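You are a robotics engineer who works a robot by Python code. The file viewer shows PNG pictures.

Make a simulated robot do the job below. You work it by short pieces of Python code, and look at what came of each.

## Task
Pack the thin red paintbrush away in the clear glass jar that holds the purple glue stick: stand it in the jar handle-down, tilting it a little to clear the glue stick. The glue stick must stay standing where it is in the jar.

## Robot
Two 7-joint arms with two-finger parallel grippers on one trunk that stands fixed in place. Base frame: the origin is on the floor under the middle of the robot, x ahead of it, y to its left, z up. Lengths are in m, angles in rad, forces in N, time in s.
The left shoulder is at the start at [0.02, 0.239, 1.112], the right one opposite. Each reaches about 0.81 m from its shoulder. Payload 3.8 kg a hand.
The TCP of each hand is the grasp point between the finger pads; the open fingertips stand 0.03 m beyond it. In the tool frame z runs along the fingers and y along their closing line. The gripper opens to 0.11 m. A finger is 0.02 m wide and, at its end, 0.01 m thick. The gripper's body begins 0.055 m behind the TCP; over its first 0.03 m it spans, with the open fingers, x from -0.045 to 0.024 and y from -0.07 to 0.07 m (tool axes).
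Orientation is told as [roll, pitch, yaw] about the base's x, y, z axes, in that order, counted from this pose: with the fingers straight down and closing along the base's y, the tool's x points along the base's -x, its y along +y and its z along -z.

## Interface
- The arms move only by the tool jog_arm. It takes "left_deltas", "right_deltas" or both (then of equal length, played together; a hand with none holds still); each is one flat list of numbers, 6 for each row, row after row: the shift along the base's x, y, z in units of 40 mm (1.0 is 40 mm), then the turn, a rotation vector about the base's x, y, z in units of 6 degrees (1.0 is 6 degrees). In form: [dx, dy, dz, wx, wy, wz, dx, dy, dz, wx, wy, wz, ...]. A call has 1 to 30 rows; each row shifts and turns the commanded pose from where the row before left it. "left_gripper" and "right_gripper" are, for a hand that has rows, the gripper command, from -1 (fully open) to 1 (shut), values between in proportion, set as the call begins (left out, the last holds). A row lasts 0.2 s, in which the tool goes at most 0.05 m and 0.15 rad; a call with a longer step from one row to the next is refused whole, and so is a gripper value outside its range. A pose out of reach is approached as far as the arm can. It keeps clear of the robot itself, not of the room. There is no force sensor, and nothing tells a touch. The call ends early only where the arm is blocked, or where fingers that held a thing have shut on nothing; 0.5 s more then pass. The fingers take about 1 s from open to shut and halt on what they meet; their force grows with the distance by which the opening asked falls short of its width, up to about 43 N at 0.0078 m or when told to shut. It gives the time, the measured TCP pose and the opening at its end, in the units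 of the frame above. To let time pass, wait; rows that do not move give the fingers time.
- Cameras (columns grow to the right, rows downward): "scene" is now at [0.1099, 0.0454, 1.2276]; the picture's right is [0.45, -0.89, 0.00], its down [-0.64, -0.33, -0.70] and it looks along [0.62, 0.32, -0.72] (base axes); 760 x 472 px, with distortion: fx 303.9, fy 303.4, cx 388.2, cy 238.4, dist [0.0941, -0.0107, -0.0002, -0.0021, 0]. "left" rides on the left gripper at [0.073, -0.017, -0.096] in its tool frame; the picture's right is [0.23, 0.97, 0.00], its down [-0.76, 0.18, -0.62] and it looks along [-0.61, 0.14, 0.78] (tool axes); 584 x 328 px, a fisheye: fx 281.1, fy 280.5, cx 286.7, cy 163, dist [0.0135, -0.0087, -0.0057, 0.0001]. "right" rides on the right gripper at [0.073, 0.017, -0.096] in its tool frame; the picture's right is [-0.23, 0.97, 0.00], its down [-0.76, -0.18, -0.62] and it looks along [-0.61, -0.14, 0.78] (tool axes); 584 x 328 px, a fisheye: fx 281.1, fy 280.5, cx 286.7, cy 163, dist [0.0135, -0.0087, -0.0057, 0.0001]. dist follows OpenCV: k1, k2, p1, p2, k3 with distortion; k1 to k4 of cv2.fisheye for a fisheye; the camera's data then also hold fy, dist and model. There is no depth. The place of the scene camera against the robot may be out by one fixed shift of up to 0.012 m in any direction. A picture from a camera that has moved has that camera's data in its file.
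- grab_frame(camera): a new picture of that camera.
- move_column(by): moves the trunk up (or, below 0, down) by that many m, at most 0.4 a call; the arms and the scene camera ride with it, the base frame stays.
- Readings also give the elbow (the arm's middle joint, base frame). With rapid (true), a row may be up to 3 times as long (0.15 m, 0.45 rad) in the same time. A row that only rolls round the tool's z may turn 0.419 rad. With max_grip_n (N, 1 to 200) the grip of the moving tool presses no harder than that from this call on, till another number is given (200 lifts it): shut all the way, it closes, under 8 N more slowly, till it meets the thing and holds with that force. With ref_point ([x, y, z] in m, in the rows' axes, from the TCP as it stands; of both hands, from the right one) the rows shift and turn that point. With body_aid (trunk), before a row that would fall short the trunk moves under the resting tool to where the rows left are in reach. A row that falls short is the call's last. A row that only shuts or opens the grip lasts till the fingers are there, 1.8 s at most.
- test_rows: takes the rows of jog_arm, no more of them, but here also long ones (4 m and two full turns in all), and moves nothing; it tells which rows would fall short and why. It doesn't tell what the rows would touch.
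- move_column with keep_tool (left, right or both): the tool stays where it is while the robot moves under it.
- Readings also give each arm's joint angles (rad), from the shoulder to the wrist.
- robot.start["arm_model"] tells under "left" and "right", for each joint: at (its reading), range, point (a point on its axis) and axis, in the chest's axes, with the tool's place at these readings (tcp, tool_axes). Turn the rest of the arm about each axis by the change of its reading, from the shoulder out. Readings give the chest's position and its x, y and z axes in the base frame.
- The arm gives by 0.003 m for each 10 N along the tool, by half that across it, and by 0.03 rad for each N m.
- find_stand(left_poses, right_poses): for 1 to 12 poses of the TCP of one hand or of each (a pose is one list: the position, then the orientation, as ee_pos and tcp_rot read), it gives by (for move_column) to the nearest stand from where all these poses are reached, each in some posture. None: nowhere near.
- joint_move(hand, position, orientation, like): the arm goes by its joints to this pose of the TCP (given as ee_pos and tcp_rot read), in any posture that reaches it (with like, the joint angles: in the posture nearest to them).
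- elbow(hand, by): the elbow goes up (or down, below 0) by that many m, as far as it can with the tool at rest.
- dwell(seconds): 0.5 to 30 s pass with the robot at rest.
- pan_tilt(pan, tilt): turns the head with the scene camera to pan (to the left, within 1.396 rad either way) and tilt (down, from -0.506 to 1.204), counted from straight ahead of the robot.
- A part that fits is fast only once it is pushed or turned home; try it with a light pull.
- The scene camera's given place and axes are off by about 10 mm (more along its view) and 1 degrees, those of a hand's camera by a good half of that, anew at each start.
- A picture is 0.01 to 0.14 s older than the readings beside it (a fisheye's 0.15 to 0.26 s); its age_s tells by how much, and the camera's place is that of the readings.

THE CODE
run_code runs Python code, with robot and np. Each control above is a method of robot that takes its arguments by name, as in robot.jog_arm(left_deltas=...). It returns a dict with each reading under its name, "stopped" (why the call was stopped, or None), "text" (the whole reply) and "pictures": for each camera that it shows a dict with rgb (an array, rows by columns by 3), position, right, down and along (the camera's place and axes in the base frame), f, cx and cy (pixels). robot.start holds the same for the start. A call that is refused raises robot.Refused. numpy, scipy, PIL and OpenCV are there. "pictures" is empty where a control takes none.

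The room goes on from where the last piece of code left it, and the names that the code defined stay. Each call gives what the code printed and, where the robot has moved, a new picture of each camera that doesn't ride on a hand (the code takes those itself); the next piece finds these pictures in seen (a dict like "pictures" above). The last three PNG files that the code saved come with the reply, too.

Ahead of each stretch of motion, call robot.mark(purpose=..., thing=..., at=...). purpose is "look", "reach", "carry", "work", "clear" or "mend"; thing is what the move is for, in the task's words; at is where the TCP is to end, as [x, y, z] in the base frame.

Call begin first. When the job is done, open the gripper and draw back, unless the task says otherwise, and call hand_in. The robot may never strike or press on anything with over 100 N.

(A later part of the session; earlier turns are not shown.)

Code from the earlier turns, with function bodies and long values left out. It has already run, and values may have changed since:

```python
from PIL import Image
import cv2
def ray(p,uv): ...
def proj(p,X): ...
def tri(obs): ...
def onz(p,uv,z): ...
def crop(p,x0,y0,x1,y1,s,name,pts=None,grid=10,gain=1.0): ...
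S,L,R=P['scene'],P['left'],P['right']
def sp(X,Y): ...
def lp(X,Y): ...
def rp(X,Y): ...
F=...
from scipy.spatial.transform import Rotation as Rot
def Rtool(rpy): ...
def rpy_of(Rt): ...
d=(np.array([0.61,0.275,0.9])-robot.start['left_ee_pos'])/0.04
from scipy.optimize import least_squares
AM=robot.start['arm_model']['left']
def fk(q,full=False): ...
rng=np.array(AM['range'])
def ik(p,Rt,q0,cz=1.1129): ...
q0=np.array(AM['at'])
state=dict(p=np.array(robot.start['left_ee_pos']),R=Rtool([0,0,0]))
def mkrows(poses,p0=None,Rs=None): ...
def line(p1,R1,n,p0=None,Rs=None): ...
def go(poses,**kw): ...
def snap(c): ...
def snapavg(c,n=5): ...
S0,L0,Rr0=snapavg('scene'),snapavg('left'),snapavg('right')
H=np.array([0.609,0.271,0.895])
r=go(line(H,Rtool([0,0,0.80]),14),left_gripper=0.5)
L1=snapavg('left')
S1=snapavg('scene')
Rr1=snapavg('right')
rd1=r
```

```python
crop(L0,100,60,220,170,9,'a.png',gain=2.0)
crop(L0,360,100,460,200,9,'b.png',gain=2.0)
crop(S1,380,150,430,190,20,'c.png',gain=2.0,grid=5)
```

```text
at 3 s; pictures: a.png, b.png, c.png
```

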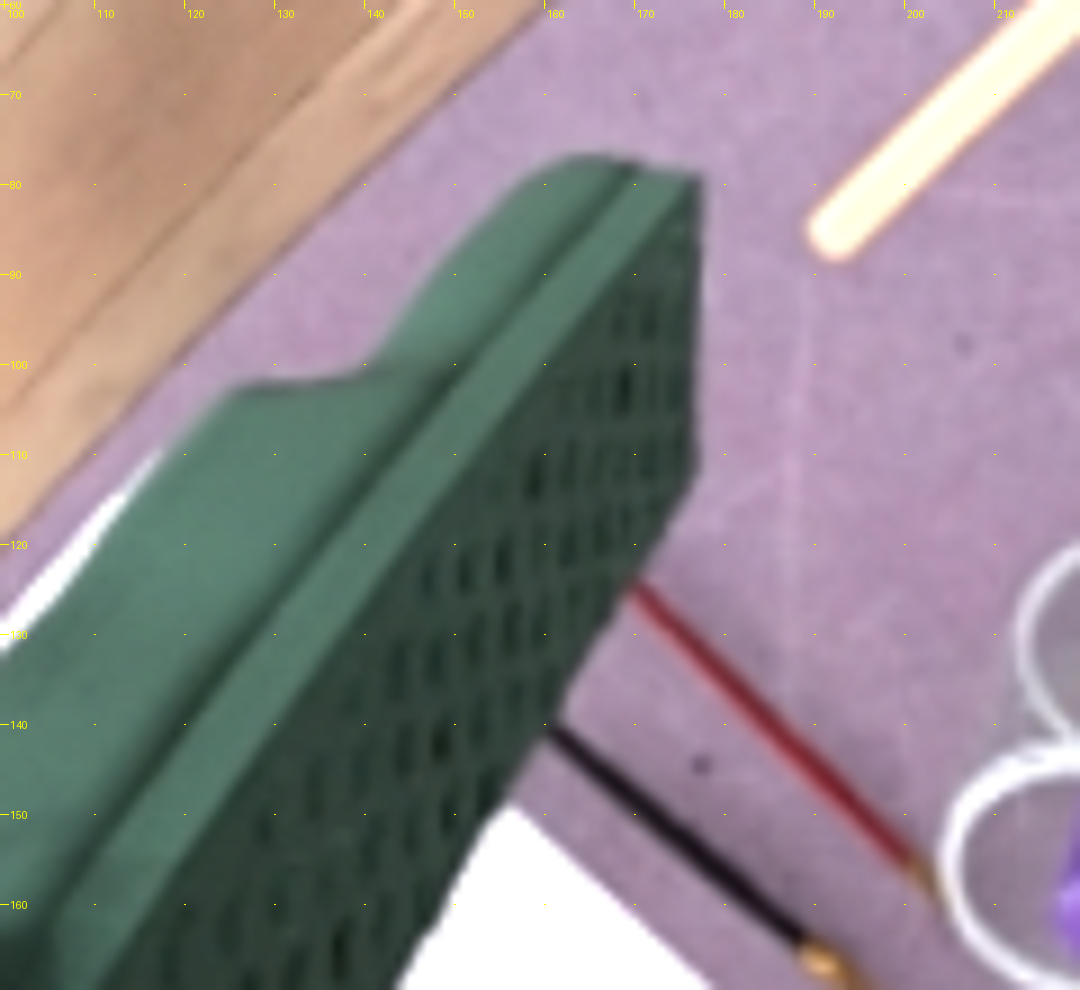

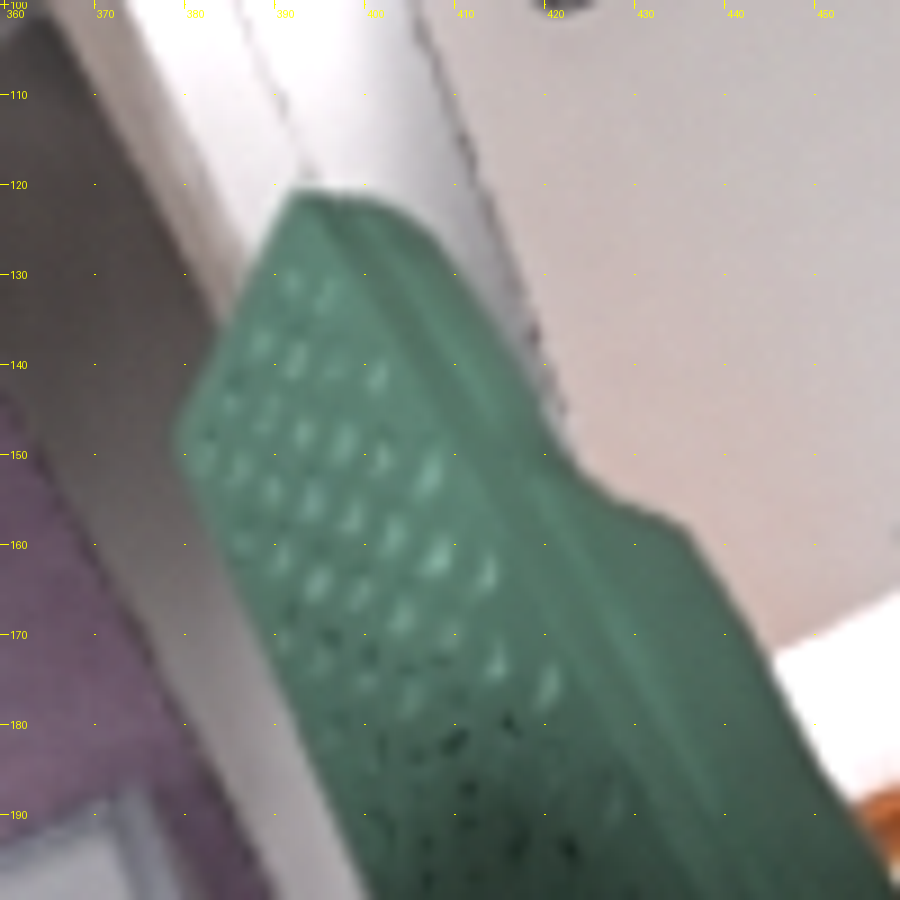

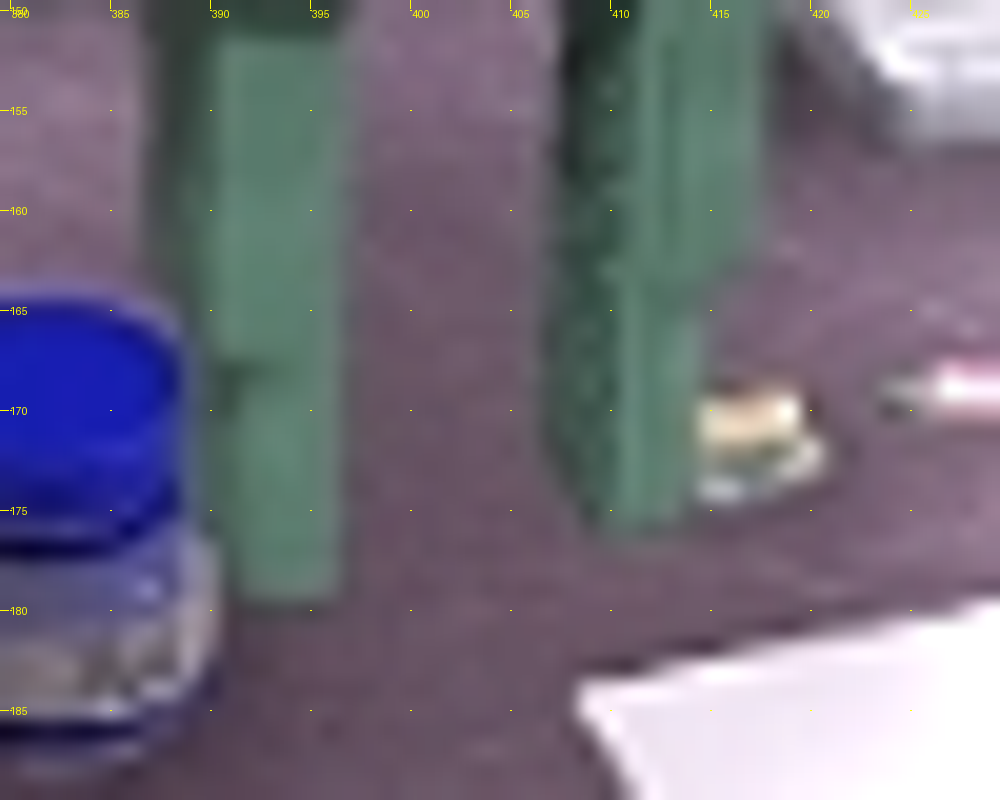

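```python
def cp(x0,y0,s): return lambda X,Y:(x0+X/s-.5,y0+Y/s-.5)
def Rc(p): 
    M=np.stack([p['right'],p['down'],p['along']],1);u,_,vt=np.linalg.svd(M);return u@vt
Rt1=Rtool(rd1['left_tcp_rot']);mLp=Rt1.T@(L1['position']-rd1['left_ee_pos']);mLR=Rt1.T@Rc(L1)
st=robot.start
Rt0=Rtool(st['left_tcp_rot']);print(mLp,Rt0.T@(L0['position']-st['left_ee_pos']))
RtR=Rtool(st['right_tcp_rot']);mRp=RtR.T@(Rr0['position']-st['right_ee_pos']);mRR=RtR.T@Rc(Rr0);print(mRp)
def blob(p,uv,sign,rad=4):
    g=p['rgb'].astype(float)[...,:2].mean(2);x,y=int(round(uv[0])),int(round(uv[1]))
    yy,xx=np.mgrid[y-rad:y+rad+1,x-rad:x+rad+1];w=g[yy,xx]
    f=lambda a:(a[2]*np.exp(-((xx-a[0])**2+(yy-a[1])**2)/2/a[3]**2)+a[4]+a[5]*(xx-x)+a[6]*(yy-y)-w).ravel()
    s=least_squares(f,[uv[0],uv[1],sign*20,1.2,w.mean(),0,0]).x
    return tuple(s[:2]) if np.hypot(*(s[:2]-uv))<1.5 else uv
def corner(p,uv):
    g=cv2.cvtColor(p['rgb'],cv2.COLOR_RGB2GRAY);c=np.array([[uv]],np.float32)
    cv2.cornerSubPix(g,c,(5,5),(1,1),(3,50,.001));return tuple(c.ravel().astype(float))
a1=cp(190,0,7);b1=cp(330,0,6);h=cp(0,0,2)
V=dict(S0=(S0,'S'),R0=(Rr0,'R'),L0=(L0,'L'),L1=(L1,'L'))
OP=dict(R0=.110,L0=.110,L1=.0276)
G={}
for k,v in F.items(): G[k]={c+'0':u for c,u in v.items()}
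for k in ['rim','base','bluedot','redlid']: G.pop(k)
G['dot']['L1']=a1(541,155);G['dot2']['L1']=b1(500,94);G['redferr']['L1']=a1(657,543);G['redtip']['L1']=a1(607,785)
G['gluetop']['L1']=b1(553,917);G['papc']['L1']=a1(69,1036)
G['white3']=dict(S0=sp(419,455),R0=rp(671,524),L1=a1(1051,515))
G['papc3']=dict(S0=(482,170),R0=h(726,402),L1=h(90,247))
G['papc4']=dict(S0=(550,236),R0=h(520,306))
G['dot3']=dict(S0=sp(63,598),R0=rp(865,152),L1=b1(640,472))
for k in ['dot','dot2','dot3','blue2']:
    for c in G[k]: G[k][c]=blob(V[c][0],G[k][c],-1)
for k in ['white','white2','white3']:
    for c in G[k]: G[k][c]=blob(V[c][0],G[k][c],1,2 if k=='white3' else 3)
for k in ['papc','papc2','papc3','papc4']:
    for c in G[k]: G[k][c]=corner(V[c][0],G[k][c])
ONT={'dot':0,'dot2':0,'dot3':0,'blue2':0,'white':0,'white2':0,'white3':0,'papc':.0003,'papc2':.0003,'papc3':.0003,'papc4':.0003}
f1=cp(100,60,9);f2=cp(360,100,9);s1=cp(380,150,20);s2=cp(50,0,5);s3=cp(440,0,4)
# (view, hand view, sx, sy, uv, sigma)
FG=[('L0','L0',1,-1,f1(701,175),.5),('L0','L0',-1,-1,f1(699,478),1),('L0','L0',1,1,f2(295,188),.5),('L0','L0',-1,1,f2(169,436),1),
('L1','L1',1,-1,a1(497,646),.5),('L1','L1',1,1,a1(907,729),.5),('L1','L1',-1,1,a1(837,950),1),
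('S0','L1',1,1,s1(340,598),.5),('S0','L1',1,-1,s1(618,540),.7),('S0','L0',-1,1,s2(517,474),1),
('S0','R0',1,1,s3(122,468),1),('S0','R0',1,-1,s3(612,556),1),
('R0','R0',1,-1,h(357,268),1),('R0','R0',-1,-1,h(384,321),1),('R0','R0',1,1,h(771,183),1),('R0','R0',-1,1,h(772,248),1.5)]
def pcam(p,pos,Rm,X):
    c=(np.atleast_2d(X)-pos)@Rm;k=p['dist']
    if p['model']=='fisheye':
        r=np.hypot(c[:,0],c[:,1]);th=np.arctan2(r,c[:,2]);td=th*(1+k[0]*th**2+k[1]*th**4+k[2]*th**6+k[3]*th**8)
        x,y=c[:,0]/r*td,c[:,1]/r*td
    else:
        a,b=c[:,0]/c[:,2],c[:,1]/c[:,2];r2=a*a+b*b;m=1+k[0]*r2+k[1]*r2**2
        x=a*m+2*k[2]*a*b+k[3]*(r2+2*a*a);y=b*m+k[2]*(r2+2*b*b)+2*k[3]*a*b
    return np.stack([p['f']*x+p['cx'],p['fy']*y+p['cy']],1)
def BA(verbose=True):
    vn=list(V);pn=list(G)
    X0=[tri([(V[c][0],u) for c,u in G[k].items()])[0] for k in pn]
    x0=np.r_[np.zeros(18),0.745,0.009,0,np.zeros(6*len(vn)),np.ravel(X0)]
    def unpack(x):
        E=dict(S=x[:6],L=x[6:12],R=x[12:18]);cams={};tools={}
        for i,n in enumerate(vn):
            p,t=V[n];d=x[21+6*i:27+6*i];Rm=Rc(p);pos=np.array(p['position'])
            if t!='S':
                mp,mR=(mLp,mLR) if t=='L' else (mRp,mRR)
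                Rt=Rm@mR.T;tp=pos-Rt@mp+d[:3];Rt=Rot.from_rotvec(d[3:]).as_matrix()@Rt
                tools[n]=(tp,Rt);pos=tp+Rt@mp;Rm=Rt@mR
            else:
                pos=pos+d[:3];Rm=Rot.from_rotvec(d[3:]).as_matrix()@Rm
            cams[n]=(pos+Rm@E[t][:3],Rm@Rot.from_rotvec(E[t][3:]).as_matrix())
        return E,cams,tools,dict(zip(pn,x[21+6*len(vn):].reshape(-1,3)))
    def f(x,show=False):
        E,cams,tools,X=unpack(x);res=[]
        res+=[E['S']/[.007,.007,.012,.012,.012,.012],E['L']/[.004,.004,.007,.007,.007,.007],E['R']/[.004,.004,.007,.007,.007,.007],[(x[19]-.0095)/.001,x[20]/.0005]]
        res.append((x[21:21+6*len(vn)].reshape(-1,6)/[.0004,.0004,.0004,.002,.002,.002]).ravel())
        for k in pn:
            for c,u in G[k].items():
                e=pcam(V[c][0],*cams[c],X[k])[0]-u;res.append(e/(.3 if k in ONT else .7))
                if show and abs(e).max()>.6: print('  res',k,c,e.round(2))
            if k in ONT: res.append([(X[k][2]-x[18]-ONT[k])/.0003])
        for c,hv,sx,sy,u,sg in FG:
            tp,Rt=tools[hv];e=pcam(V[c][0],*cams[c],tp+Rt@[sx*x[19],sy*(OP[hv]/2+x[20]),.03])[0]-u;res.append(e/sg)
            if show and abs(e).max()>.6: print('  fin',c,hv,sx,sy,e.round(2))
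        return np.concatenate(res)
    s=least_squares(f,x0,x_scale=.001,loss='soft_l1',f_scale=2)
    cov=np.linalg.inv(s.jac.T@s.jac);E,cams,tools,X=unpack(s.x)
    if verbose:
        f(s.x,True);print('table',s.x[18].round(4),'+-',np.sqrt(cov[18,18]).round(4),'hw',s.x[19:21].round(4),'cost',s.cost)
        for k in E: print(k,E[k].round(4))
        for k in X: print(k,X[k].round(4))
        for k in tools: print(k,tools[k][0].round(4),rpy_of(tools[k][1]).round(4))
    return E,cams,tools,X,s.x[18]
E,cams,tools,X,ZT=BA()
```

```text
[ 0.07308228 -0.01710678 -0.09653294] [ 0.07433371 -0.01804918 -0.09760771]
[ 0.07236252  0.01635761 -0.09567719]
  res redferr R0 [-0.62 -0.13]
  res redferr L1 [0.19 0.66]
  res redtip S0 [-0.65 -0.21]
  res papc2 S0 [-0.48 -0.74]
  res papc2 R0 [-0.75 -0.1 ]
  res papc3 S0 [0.7  0.95]
  fin L0 L0 -1 1 [0.24 0.72]
  fin S0 L1 1 -1 [-0.65 -0.05]
  fin S0 L0 -1 1 [-1.14 -0.39]
  fin S0 R0 1 1 [0.81 0.5 ]
  fin S0 R0 1 -1 [-0.6   0.04]
table 0.7477 +- 0.001 hw [0.0096 0.0008] cost 31.879679291621656
S [ 0.0001 -0.0053  0.0169  0.0036  0.0005 -0.0046]
L [-0.0009  0.0033  0.0065 -0.0065  0.0065  0.0152]
R [ 0.0025 -0.0021 -0.0011 -0.0051  0.0081 -0.0049]
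dot [0.6071 0.241  0.7477]
dot2 [0.4916 0.296  0.7477]
stickend [0.471  0.268  0.7502]
redferr [0.6222 0.2911 0.7512]
blacktip [0.6712 0.2922 0.7529]
redend [0.5227 0.188  0.7482]
redtip [0.647  0.3175 0.7495]
gluetop [0.5493 0.3506 0.8473]
white [0.5285 0.2264 0.7477]
white2 [0.5529 0.1938 0.7477]
papc [0.7406 0.3092 0.7479]
papc2 [0.5457 0.1061 0.7479]
blue2 [0.5371 0.1295 0.7477]
white3 [0.5767 0.3148 0.7477]
papc3 [0.8965 0.16   0.748 ]
papc4 [ 0.7021 -0.0433  0.748 ]
dot3 [0.4905 0.366  0.7478]
R0 [0.4566 0.0649 1.1078] [-0.0032  0.0005  0.0026]
L0 [0.3221 0.3994 1.1038] [-0.002   0.0006  0.0012]
L1 [0.6092 0.2701 0.8948] [0.0032 0.0029 0.7985]
at 3 s; pictures: none, as the robot has not moved
```

```python
mLp=np.array([.073,-.017,-.0963]);mRp=np.array([.073,.017,-.0963])
E,cams,tools,X,ZT=BA(False);print(ZT)
def cal(n):
    p=dict(V[n][0]);pos,Rm=cams[n];p.update(position=pos,right=Rm[:,0],down=Rm[:,1],along=Rm[:,2]);return p
from scipy.ndimage import map_coordinates,gaussian_filter
from scipy.optimize import minimize
th=np.linspace(0,2*np.pi,120,endpoint=False)
def circ(a): return np.stack([a[0]+a[3]*np.cos(th),a[1]+a[3]*np.sin(th),np.full_like(th,a[2])],1)
def fitring(a0,views):
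    a=np.array(a0)
    for sg in [1.5,.6]:
        ims=[gaussian_filter(p['rgb'][...,1].astype(float),sg) for p in views]
        f=lambda a:-sum(map_coordinates(im,proj(p,circ(a))[:,::-1].T,order=1).mean() for p,im in zip(views,ims))
        a=minimize(f,a,method='Nelder-Mead',options=dict(initial_simplex=np.vstack([a,a+np.eye(4)*.001]),xatol=1e-5)).x
    return a
vs=[cal(n) for n in V]
rim=fitring([.557,.344,.827,.029],vs);base=fitring([.557,.344,.749,.031],vs);print('rim',rim,'base',base)
cL=cal('L1')
gp=np.array([onz(cL,b1(*u),0.846) for u in [(648,885),(630,945),(580,988),(525,1000),(470,975)]])
sg=least_squares(lambda a:np.hypot(gp[:,0]-a[0],gp[:,1]-a[1])-a[2],[.549,.35,.012]).x;print('glue',sg)
glue=np.array([sg[0],sg[1],.846,sg[2]])
crop(cL,330,40,460,180,7,'b.png',gain=1.7,pts=np.vstack([proj(cL,circ(a)[::3]) for a in [rim,base,glue,[*glue[:2],.752,glue[3]]]]))
# brush
im=cL['rgb'].astype(float);red=im[...,0]-im[...,2];pts=[]
for y in range(2,76,6):
    xs=np.arange(270,315);w=np.clip(red[y,xs]-8,0,None);x=(w*xs).sum()/w.sum()
    b=im[y,xs,2];dk=np.clip((np.median(b[abs(abs(xs-x)-6)<1.1])-b),0,None)*(abs(xs-x)<5.5);wd=dk.sum()/dk.max()
    Pq=onz(cL,(x,y),ZT+.003);pts.append(Pq);print(y,Pq.round(4),round(np.linalg.norm(Pq-X['redend']),4),round(wd*np.linalg.norm(onz(cL,(x+1,y),ZT+.003)-Pq),4))
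dv=X['redferr']-X['redend'];print(np.arctan2(dv[1],dv[0]),np.linalg.norm(dv),np.linalg.norm(X['redtip']-X['redend']))
# rail corners in tool frame
tp,Rt=tools['L1'];c9=cp(340,90,9)
for ul,us in [(h(977,466),c9(343,503)),(h(150,353),c9(865,423))]:
    Y,e=tri([(cL,ul),(cal('S0'),us)]);print('rail',(Rt.T@(Y-tp)).round(4),e)
```

```text
0.7479589342989512
rim [0.55621762 0.34350916 0.82937513 0.02796758] base [0.55632193 0.34326118 0.75081044 0.02942343]
glue [0.54885714 0.35281153 0.01213209]
2 [0.5743 0.2408 0.751 ] 0.0738 0.0054
8 [0.578  0.2446 0.751 ] 0.079 0.005
14 [0.5816 0.2484 0.751 ] 0.0843 0.0056
20 [0.5852 0.2523 0.751 ] 0.0896 0.0056
26 [0.589  0.2561 0.751 ] 0.095 0.0053
32 [0.5927 0.26   0.751 ] 0.1003 0.0056
38 [0.5964 0.264  0.751 ] 0.1058 0.0057
44 [0.6002 0.268  0.751 ] 0.1113 0.0061
50 [0.604 0.272 0.751] 0.1168 0.0061
56 [0.6079 0.276  0.751 ] 0.1224 0.0056
62 [0.6118 0.2802 0.751 ] 0.1281 0.0053
68 [0.6159 0.2843 0.751 ] 0.1339 0.0055
74 [0.6199 0.2885 0.751 ] 0.1398 0.0053
0.8040129092623254 0.14320577515321414 0.17934133977170963
rail [ 0.0222  0.0557 -0.0553] [0.0005619062590707089, 0.0005619062590706669]
rail [ 0.0228 -0.0549 -0.055 ] [3.769248961709902e-05, 3.76924896170784e-05]
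at 3 s; pictures: b.png
```

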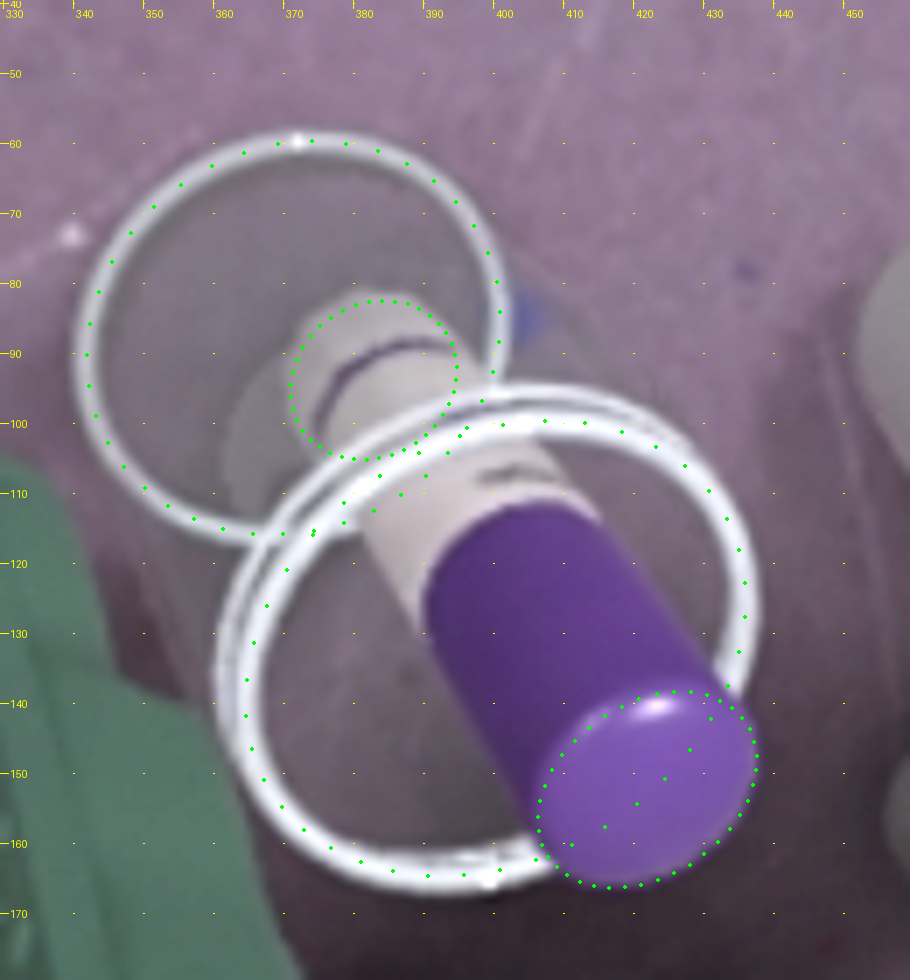

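```python
yaw=0.804;av=np.array([np.cos(yaw),np.sin(yaw),0]);nv=np.array([-av[1],av[0],0])
Rg=Rot.from_rotvec(av*np.radians(2)).as_matrix()@Rtool([0,0,yaw])
Gp=np.array([0.6076,0.2757,ZT+0.001])
Tg=Gp-Rg[:,2]*0.03;print(Tg,(-Rg[:,2])@nv)
robot.mark(purpose='reach',thing='thin red paintbrush',at=[float(x) for x in Tg])
rd2=go(line(Tg+[0,0,0.022],Rg,7),left_gripper=0.64)
L2=snapavg('left');S2=snapavg('scene');Rr2=snapavg('right')
Image.fromarray(np.clip(L2['rgb']*1.5,0,255).astype(np.uint8)).resize((1168,656),Image.BICUBIC).save('left.png')
crop(L2,170,0,400,200,5,'a.png',gain=1.9)
crop(S2,335,140,455,250,9,'c.png',gain=1.7)
print(S2['position'])
```

```text
[0.60835397 0.27497357 0.77894066] -0.03489949670250097
stopped None cmd [0.6084 0.275  0.8009] [0.035 0.    0.804]
  t 4.9
  left_ee_pos [0.6095, 0.2742, 0.8011]
  left_tcp_rot [0.031, -0.001, 0.802]
  left_opening 0.0196
  left_joint angles [1.422, 0.37, -1.728, 0.672, 1.634, -1.358, 1.108]
  left_elbow [0.3297, 0.3271, 1.0583]
  chest position [-0.0, 0.0004, 1.1096]
  right_ee_pos [0.4566, 0.065, 1.1075]
[0.1099 0.0453 1.2254]
at 5 s; pictures: scene, left.png, a.png, c.png
```

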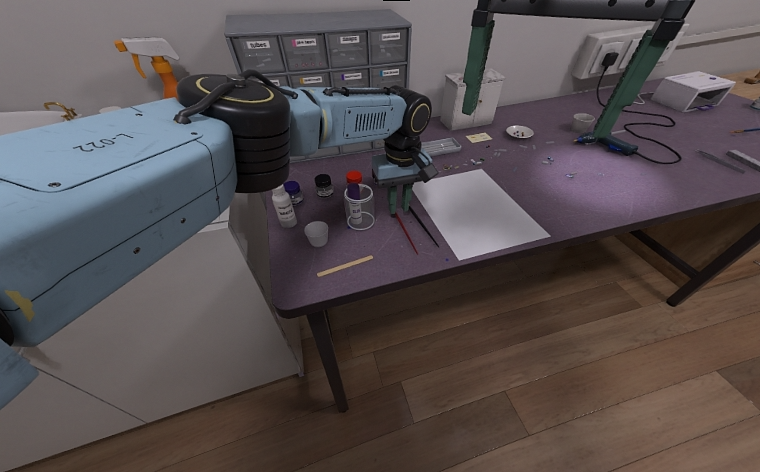

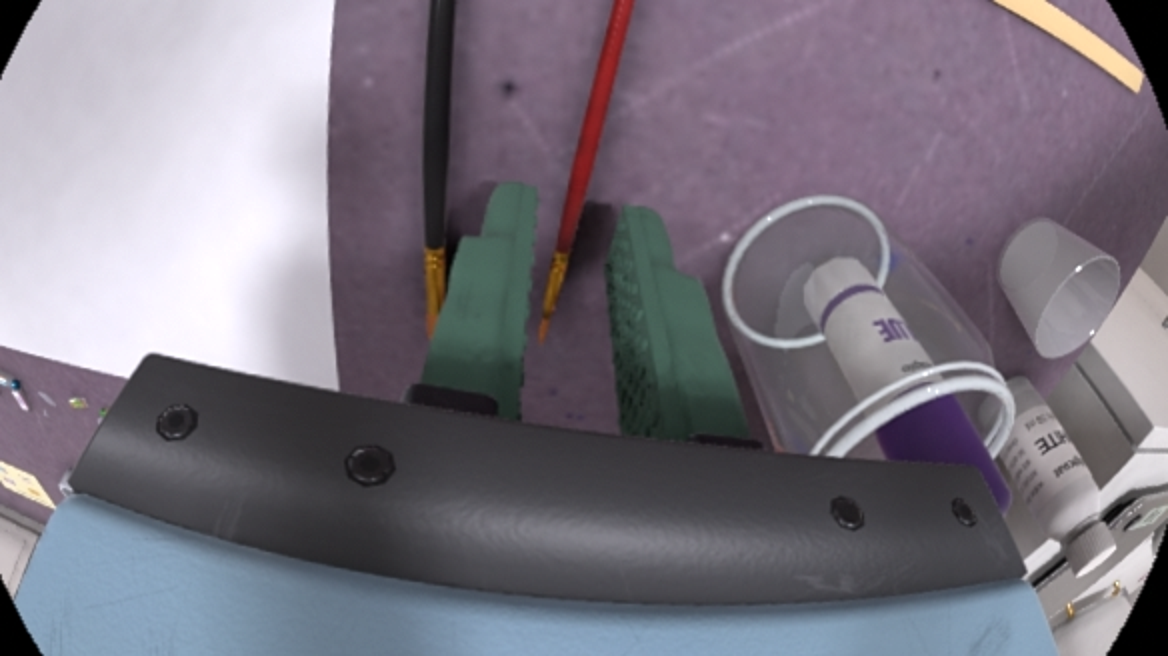

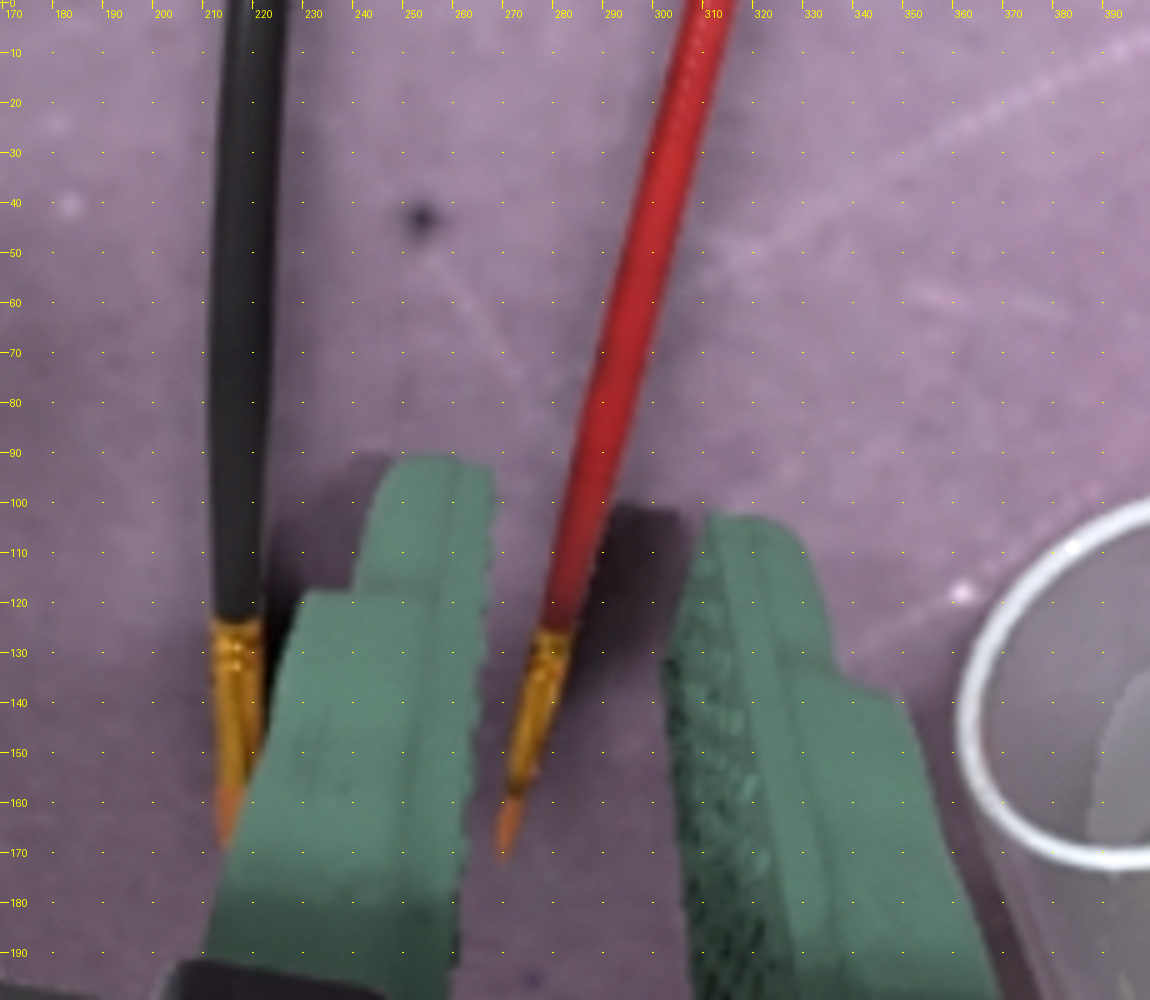

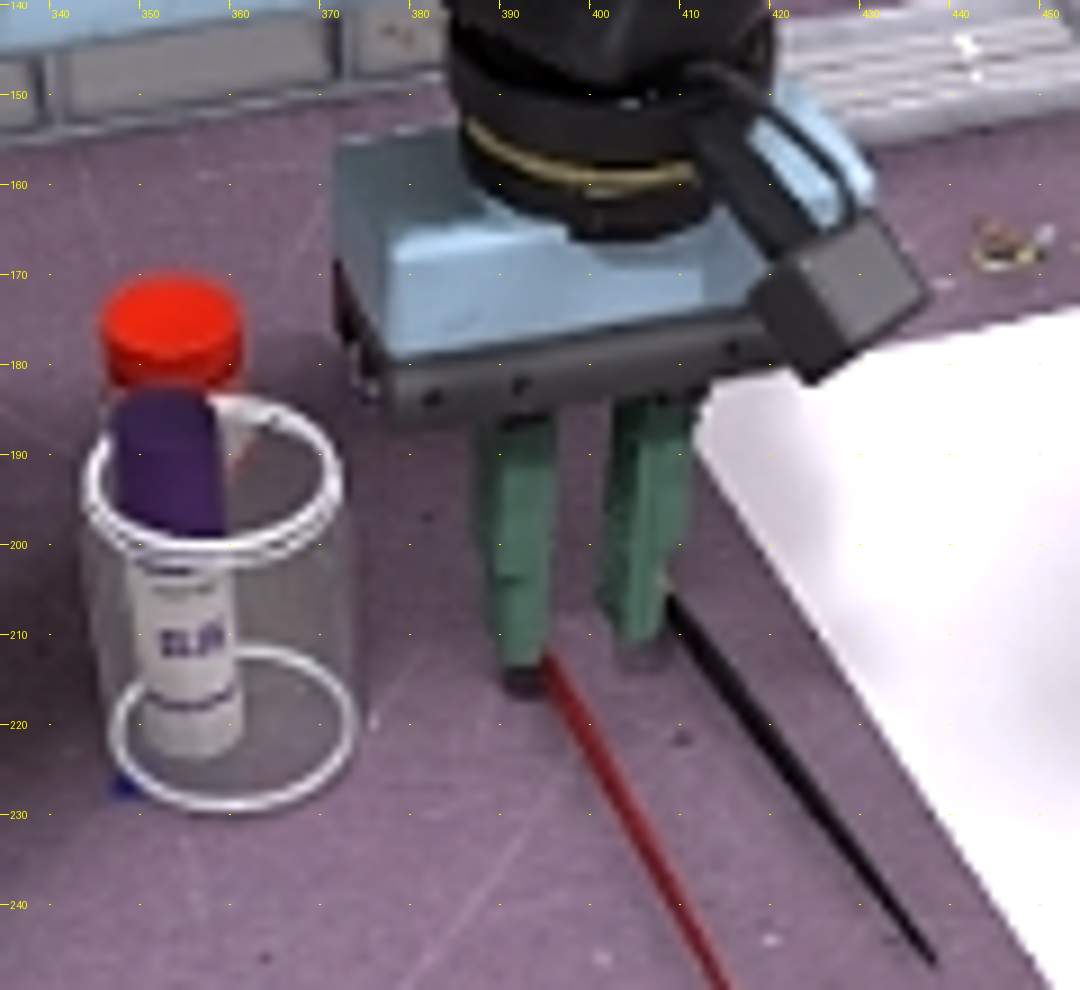

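```python
a2=cp(170,0,5);V['L2']=(L2,'L');OP['L2']=.0197
G['dot']['L2']=blob(L2,a2(421,218),-1,7);G['white3']['L2']=blob(L2,a2(961,592),1,3)
G['dot2']['L2']=blob(L2,h(937,75),-1);G['dot3']['L2']=blob(L2,h(969,241),-1)
G['redferr']['L2']=a2(555,631);G['redtip']['L2']=a2(502,862)
G['w4']=dict(L1=blob(L1,a1(225,133),1),L2=blob(L2,a2(69,206),1));ONT['w4']=0
G['b5']=dict(L1=blob(L1,a1(633,941),-1),L2=blob(L2,a2(532,980),-1));ONT['b5']=0
G['blkferr']=dict(L1=a1(357,523),L2=a2(237,621),L0=lp(236,762))
FG+=[('L2','L2',1,-1,a2(495,467),.5),('L2','L2',1,1,a2(707,511),.5),('L2','L2',-1,1,a2(663,668),1)]
E,cams,tools,X,ZT=BA()
cL=cal('L2');tp,Rt=tools['L2']
im=cL['rgb'].astype(float);red=im[...,0]-im[...,2]
for y in range(2,122,10):
    xs=np.arange(270,330);w=np.clip(red[y,xs]-12,0,None);x=(w*xs).sum()/w.sum()
    b=im[y,xs,2];dk=np.clip((np.median(b[abs(abs(xs-x)-8)<1.1])-b),0,None)*(abs(xs-x)<7.5);wd=dk.sum()/dk.max()
    Pq=onz(cL,(x,y),ZT+.003);print(y,Pq.round(4),round(np.linalg.norm(Pq-X['redend']),4),round(wd*np.linalg.norm(onz(cL,(x+1,y),ZT+.003)-Pq),4),(Rt.T@(Pq-tp+[0,0,.022])).round(4))
vs=[cal(n) for n in ['S0','R0','L0','L1']]
rim=fitring(rim,vs);base=fitring(base,vs+[cL]);print('rim',rim,'base',base)
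```

```text
res redferr L0 [-0.4  -0.64]
  res redferr R0 [-0.8  -0.32]
  res redtip S0 [-0.39 -0.82]
  res redtip R0 [0.11 0.64]
  res papc2 S0 [-0.48 -0.75]
  res papc2 R0 [-0.75 -0.1 ]
  res papc3 S0 [0.68 0.94]
  fin L0 L0 -1 -1 [-0.67 -0.  ]
  fin S0 L1 1 -1 [-0.68 -0.18]
  fin S0 L0 -1 1 [-0.98 -0.55]
  fin S0 R0 1 1 [1.01 0.57]
  fin S0 R0 1 -1 [-0.71  0.03]
table 0.747 +- 0.0009 hw [0.0095 0.0008] cost 41.759919484879106
S [ 0.0012 -0.0054  0.0162  0.0018 -0.0016 -0.0044]
L [-0.0012  0.0038  0.0064 -0.0035  0.0076  0.0163]
R [ 0.0019 -0.0014 -0.0003 -0.0018  0.009  -0.0058]
dot [0.6061 0.2409 0.7469]
dot2 [0.4905 0.2959 0.7471]
stickend [0.47   0.2679 0.7496]
redferr [0.621  0.2909 0.7499]
blacktip [0.67   0.2921 0.7522]
redend [0.5219 0.1878 0.7476]
redtip [0.6454 0.3165 0.7514]
gluetop [0.5486 0.3506 0.8469]
white [0.5276 0.2263 0.747 ]
white2 [0.552  0.1936 0.747 ]
papc [0.7393 0.3089 0.7472]
papc2 [0.5449 0.1059 0.7472]
blue2 [0.5363 0.1293 0.747 ]
white3 [0.5756 0.3147 0.747 ]
papc3 [0.8945 0.1601 0.7473]
papc4 [ 0.7011 -0.0433  0.7473]
dot3 [0.4893 0.3661 0.7471]
w4 [0.636  0.2171 0.747 ]
b5 [0.6572 0.3422 0.747 ]
blkferr [0.6508 0.2671 0.7521]
R0 [0.4571 0.0643 1.1072] [-0.0032  0.0009  0.0028]
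L0 [0.322  0.3993 1.1041] [-0.0023  0.0004  0.0009]
L1 [0.6086 0.27   0.8943] [0.004  0.0035 0.7991]
L2 [0.609  0.2741 0.8015] [ 0.0304 -0.0016  0.8026]
2 [0.5694 0.2368 0.75  ] 0.0683 0.0045 [0.0544 0.0017 0.0294]
12 [0.5731 0.2407 0.75  ] 0.0737 0.0046 [0.049  0.0017 0.0295]
22 [0.5768 0.2447 0.75  ] 0.0791 0.0048 [0.0436 0.0018 0.0295]
32 [0.5807 0.2486 0.75  ] 0.0846 0.0052 [0.0381 0.0018 0.0295]
42 [0.5845 0.2527 0.75  ] 0.0902 0.0051 [0.0325 0.0018 0.0295]
52 [0.5884 0.2568 0.75  ] 0.0959 0.0053 [0.0269 0.0019 0.0295]
62 [0.5924 0.261  0.75  ] 0.1017 0.0054 [0.0211 0.0019 0.0295]
72 [0.5963 0.2654 0.75  ] 0.1075 0.0057 [0.0152 0.0021 0.0295]
82 [0.6007 0.2697 0.75  ] 0.1136 0.0058 [0.0091 0.002  0.0295]
92 [0.6049 0.2743 0.75  ] 0.1199 0.0056 [0.0028 0.0022 0.0295]
102 [0.6093 0.279  0.75  ] 0.1263 0.0061 [-0.0036  0.0023  0.0296]
112 [0.614  0.2837 0.75  ] 0.1331 0.0047 [-0.0103  0.0022  0.0296]
rim [0.55537686 0.34354818 0.82864264 0.02796386] base [0.55526665 0.34321707 0.74989674 0.02946432]
at 5 s; pictures: none, as the robot has not moved
```

```python
Tg=state['p']+nv*0.0018+[0,0,-0.0236]
robot.mark(purpose='reach',thing='thin red paintbrush',at=[float(x) for x in Tg])
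rd3=go(line(Tg,Rg,4))
L3=snapavg('left');S3=snapavg('scene')
V['L3']=(L3,'L');OP['L3']=.0197
def calE(p,t):
    Rm=Rc(p);pos=p['position']+Rm@E[t][:3];Rm=Rm@Rot.from_rotvec(E[t][3:]).as_matrix();p=dict(p);p.update(position=pos,right=Rm[:,0],down=Rm[:,1],along=Rm[:,2]);return p
c3=calE(L3,'L')
def blob2(p,uv,sign,rad):
    g=p['rgb'][...,:2].astype(float).mean(2);dg=sign*(gaussian_filter(g,1.5)-gaussian_filter(g,4));x,y=int(round(uv[0])),int(round(uv[1]))
    w=dg[y-4:y+5,x-4:x+5];j,i=np.unravel_index(w.argmax(),w.shape);return blob(p,np.array((x-4+i,y-4+j),float),sign,rad)
for k,sg_,rad in [('dot',-1,8),('white3',1,3),('dot2',-1,4),('dot3',-1,4),('w4',1,5)]:
    u=proj(c3,X[k])[0];G[k]['L3']=blob2(L3,u,sg_,rad);print(k,u.round(1),np.round(G[k]['L3'],1))
E,cams,tools,X,ZT=BA(False);print(ZT,tools['L3'][0],rpy_of(tools['L3'][1]))
crop(L3,170,0,400,200,5,'a.png',gain=1.7)
crop(S3,335,140,455,250,9,'c.png',gain=1.7)
```

```text
stopped None cmd [0.6071 0.2762 0.7773] [0.035 0.    0.804]
  t 6.0
  left_ee_pos [0.6072, 0.2745, 0.7802]
  left_tcp_rot [0.029, -0.002, 0.803]
  left_opening 0.0193
  left_joint angles [1.382, 0.349, -1.717, 0.623, 1.623, -1.326, 1.084]
  left_elbow [0.3252, 0.3232, 1.0499]
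  chest position [-0.0005, -0.0018, 1.1113]
  right_ee_pos [0.4551, 0.0633, 1.1078]
dot [244.8  55.1] [247.6  55.8]
white3 [366.6 137. ] [369.9 138.2]
dot2 [485.3  47.3] [488.8  48.1]
dot3 [497.4 136.9] [500.  137.7]
w4 [165.8  52.3] [167.3  52.8]
0.7481111344933932 [0.60695598 0.27544998 0.78001819] [ 0.02508812 -0.00297185  0.80261185]
at 6 s; pictures: scene, a.png, c.png
```

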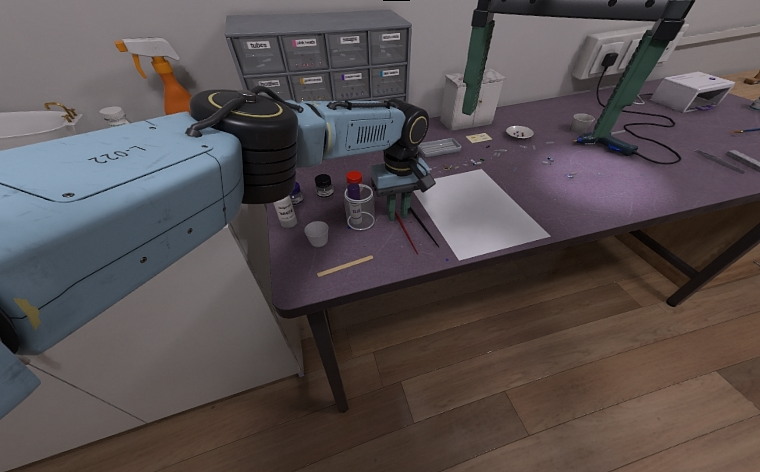

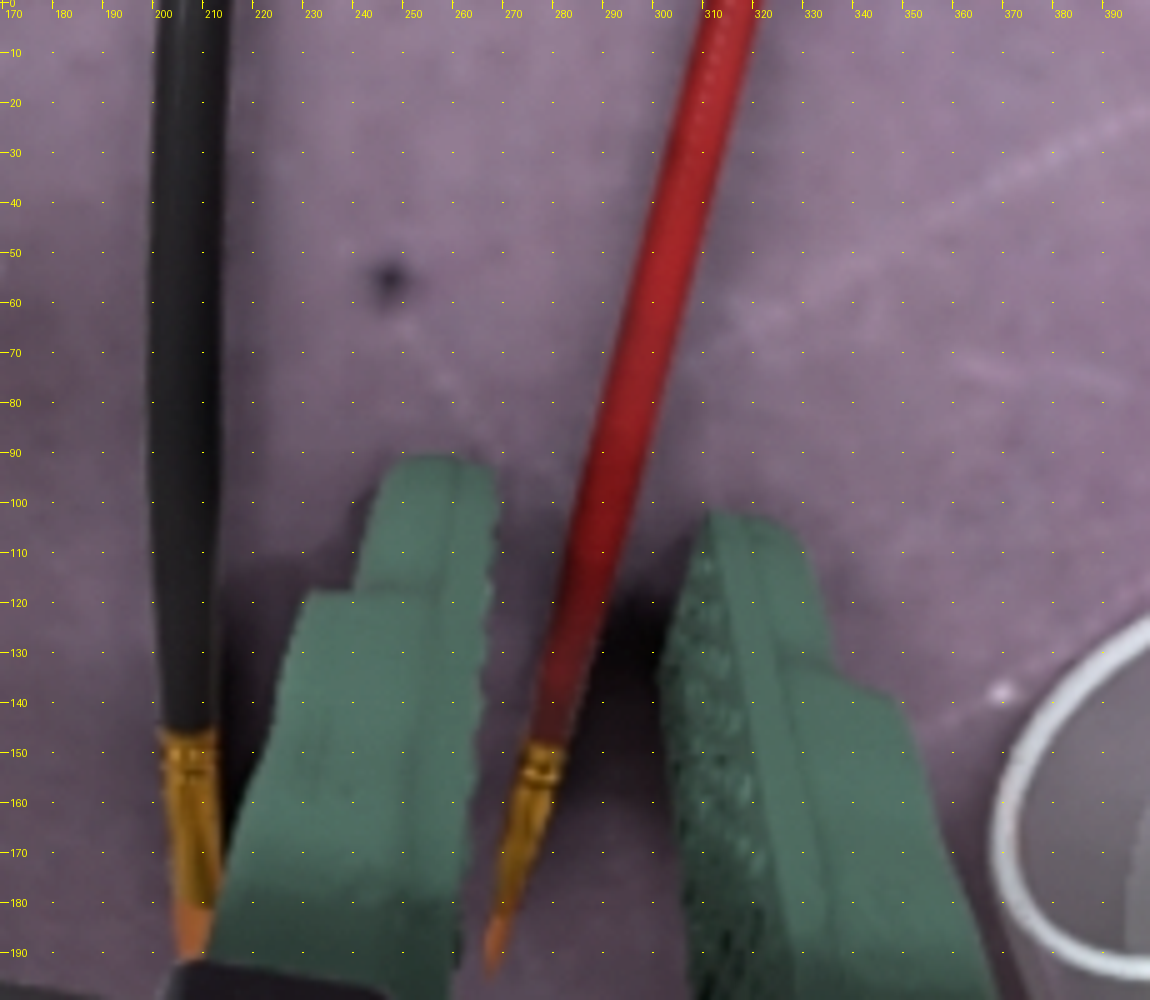

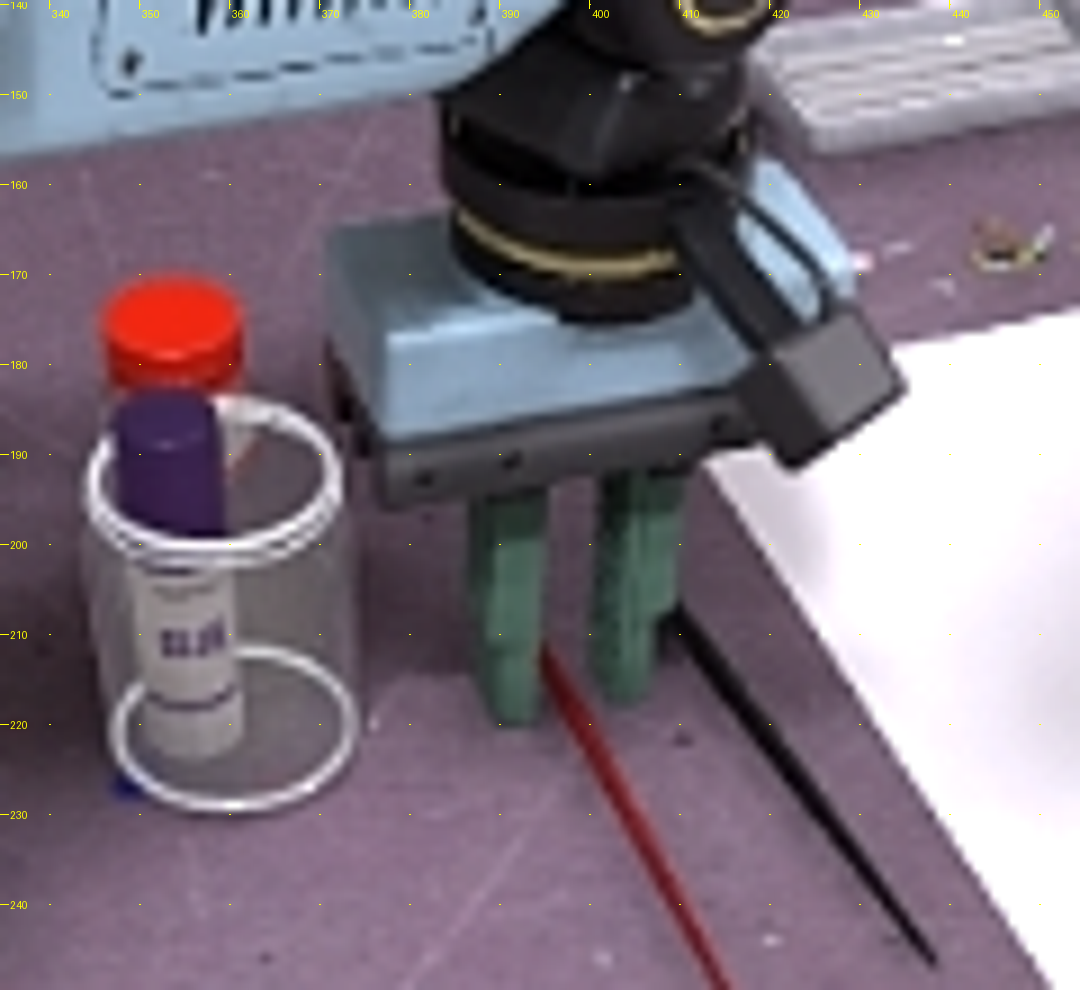

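```python
for rd,cmd in [(st,None),(rd1,0.895),(rd2,0.8009),(rd3,0.7773)]:
    a,B=fk(np.array(rd['left_joint angles']));print(a.round(4),rpy_of(B).round(4),rd['chest position'],rd['trunk travel left (down, up)'],rd['left_ee_pos'],cmd)
print(rd3['text'])
def pnp(n):
    pos,Rm=cams[n];ks=[k for k in G if n in G[k]]
    f=lambda x:np.concatenate([pcam(V[n][0],pos+x[:3],Rot.from_rotvec(x[3:]).as_matrix()@Rm,X[k])[0]-G[k][n] for k in ks])
    s=least_squares(f,np.zeros(6),x_scale=.001);dR=Rot.from_rotvec(s.x[3:]).as_matrix();tp,Rt=tools[n]
    return pos+s.x[:3]+dR@(tp-pos),rpy_of(dR@Rt),s.fun.round(1)
G['redferr']['L3']=a2(546,743);G['redtip']['L3']=a2(490,982);G['blkferr']['L3']=a2(188,732)
E,cams,tools,X,ZT=BA()
for n in ['L1','L2','L3']: print(n,pnp(n))
```

```text
[ 0.323   0.3995 -0.0087] [ 0.001  -0.0004  0.0012] [-0.0006, 0.0007, 1.1129] [-0.209, 0.361] [0.3232, 0.4006, 1.1029] None
[ 0.6087  0.2698 -0.217 ] [0.0037 0.0032 0.8   ] [-0.0005, 0.0005, 1.1128] [-0.209, 0.361] [0.6093, 0.27, 0.8949] 0.895
[ 0.6083  0.274  -0.309 ] [ 0.031  -0.0017  0.801 ] [-0.0, 0.0004, 1.1096] [-0.209, 0.361] [0.6095, 0.2742, 0.8011] 0.8009
[ 0.608   0.2748 -0.3294] [ 0.0264 -0.0027  0.8022] [-0.0005, -0.0018, 1.1113] [-0.209, 0.361] [0.6072, 0.2745, 0.7802] 0.7773
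t: 6.0
left_ee_pos: [0.6072, 0.2745, 0.7802]
left_tcp_rot: [0.029, -0.002, 0.803]
left_opening: 0.0193
left_joint angles: [1.382, 0.349, -1.717, 0.623, 1.623, -1.326, 1.084]
left_elbow: [0.3252, 0.3232, 1.0499]
right_ee_pos: [0.4551, 0.0633, 1.1078]
right_tcp_rot: [-0.003, 0.001, 0.002]
right_opening: 0.1098
right_joint angles: [1.794, -0.084, -1.251, 1.073, -1.51, 1.937, -1.939]
right_elbow: [0.3325, -0.1862, 1.1878]
left joints allow a turn about the tool's z of: [4.014, -1.92]
trunk travel left (down, up): [-0.209, 0.361]
chest position: [-0.0005, -0.0018, 1.1113]
chest axes: [[1.0, 0.0, 0.0007], [0.0, 1.0, 0.0001], [-0.0007, -0.0001, 1.0]]
head pan, tilt: [0.471, 0.798]
  res redferr R0 [-0.76 -0.28]
  res redtip S0 [-0.23 -1.03]
  res redtip R0 [0.11 0.77]
  res papc2 S0 [-0.48 -0.76]
  res papc2 R0 [-0.75 -0.1 ]
  res papc3 S0 [0.66 1.04]
  fin L0 L0 -1 -1 [-0.69  0.06]
  fin S0 L1 1 -1 [-0.72 -0.06]
  fin S0 L0 -1 1 [-1.   -0.36]
  fin S0 R0 1 1 [1.   0.57]
table 0.7481 +- 0.0008 hw [0.0095 0.0007] cost 47.96595002806001
S [ 0.0017 -0.0053  0.0167  0.0026 -0.0028 -0.0043]
L [-0.0012  0.0037  0.0065 -0.004   0.0078  0.0168]
R [ 0.0017 -0.0013 -0.0002 -0.0011  0.0102 -0.0054]
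dot [0.6054 0.2411 0.7481]
dot2 [0.4901 0.296  0.7482]
stickend [0.4697 0.268  0.7505]
redferr [0.6202 0.2909 0.7513]
blacktip [0.6691 0.2921 0.7535]
redend [0.5214 0.1881 0.7486]
redtip [0.6442 0.3159 0.7537]
gluetop [0.5482 0.3505 0.8476]
white [0.5271 0.2264 0.7482]
white2 [0.5514 0.1938 0.7481]
papc [0.7382 0.3089 0.7484]
papc2 [0.5444 0.1063 0.7484]
blue2 [0.5358 0.1297 0.7481]
white3 [0.575  0.3147 0.7482]
papc3 [0.8926 0.1606 0.7485]
papc4 [ 0.6999 -0.0423  0.7484]
dot3 [0.4889 0.366  0.7482]
w4 [0.6352 0.2174 0.7481]
b5 [0.6563 0.3421 0.7481]
blkferr [0.6497 0.2671 0.7542]
R0 [0.4572 0.0643 1.1071] [-0.003   0.0009  0.0028]
L0 [0.322  0.3992 1.1041] [-0.0028  0.0004  0.0007]
L1 [0.608  0.2701 0.8948] [0.0045 0.0035 0.7994]
L2 [0.6085 0.2744 0.8022] [ 0.0308 -0.0015  0.8032]
L3 [0.607  0.2754 0.78  ] [ 0.0254 -0.0026  0.8026]
L1 (array([0.60777396, 0.27049894, 0.89456287]), array([0.00261777, 0.00352329, 0.79902417]), array([-0. , -0.1,  0. , -0.1,  0.2,  0.2, -0.2,  0.1, -0. , -0.1, -0.1,
       -0.2, -0.1, -0. ,  0. ,  0. , -0. , -0. , -0. , -0.1,  0.1, -0. ,
        0.2,  0.2]))
L2 (array([0.60836245, 0.27450251, 0.8025226 ]), array([2.78393624e-02, 2.56055499e-04, 8.02633825e-01]), array([ 0.1, -0. , -0.1, -0.1, -0.1,  0.4,  0.2, -0.3,  0. , -0.1,  0. ,
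        0. ,  0. , -0. , -0.1,  0. , -0.2, -0. ]))
L3 (array([0.60713517, 0.27547191, 0.77973413]), array([ 0.02735883, -0.00106219,  0.8030965 ]), array([-0. , -0. , -0.1,  0. , -0. ,  0. ,  0.1, -0. ,  0. ,  0.1,  0. ,
       -0. , -0.1,  0. ,  0. , -0.1]))
at 6 s; pictures: none, as the robot has not moved
```

```python
Tg=state['p']+[0,0,-0.0009]
robot.mark(purpose='reach',thing='thin red paintbrush',at=[float(x) for x in Tg])
rd4=go([(Tg,Rg)])
rd5=go([(Tg,Rg)],left_gripper=1,max_grip_n=15)
L4=snapavg('left');S4=snapavg('scene')
crop(L4,170,0,400,200,5,'a.png',gain=1.7)
crop(S4,335,160,455,270,9,'c.png',gain=1.7)
for k,sg_,rad in [('dot',-1,8),('white3',1,3),('dot2',-1,4),('dot3',-1,4),('w4',1,5)]:
    print(k,np.round(G[k]['L3'],1),np.round(blob2(L4,G[k]['L3'],sg_,rad),1))
```

```text
stopped None cmd [0.6071 0.2762 0.7764] [0.035 0.    0.804]
  t 6.5
  left_ee_pos [0.6074, 0.2745, 0.7803]
  left_tcp_rot [0.032, -0.001, 0.803]
  left_opening 0.0194
  left_joint angles [1.381, 0.342, -1.716, 0.607, 1.625, -1.333, 1.075]
  left_elbow [0.3251, 0.3223, 1.0441]
  chest position [-0.0005, -0.0019, 1.1113]
  right_ee_pos [0.4551, 0.0632, 1.1076]
stopped None cmd [0.6071 0.2762 0.7764] [0.035 0.    0.804]
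  t 7.8
  left_ee_pos [0.6092, 0.2716, 0.7805]
  left_tcp_rot [0.021, -0.003, 0.805]
  left_opening 0.0044
  left_joint angles [1.381, 0.346, -1.714, 0.62, 1.621, -1.323, 1.086]
  left_elbow [0.3251, 0.3223, 1.0441]
  chest position [-0.0001, -0.0021, 1.1112]
  right_ee_pos [0.4556, 0.063, 1.1075]
dot [247.6  55.8] [252.  58.]
white3 [369.9 138.2] [375.  140.7]
dot2 [488.8  48.1] [493.1  51.9]
dot3 [500.  137.7] [503.2 140.6]
w4 [167.3  52.8] [171.  55.]
at 8 s; pictures: scene, a.png, c.png
```

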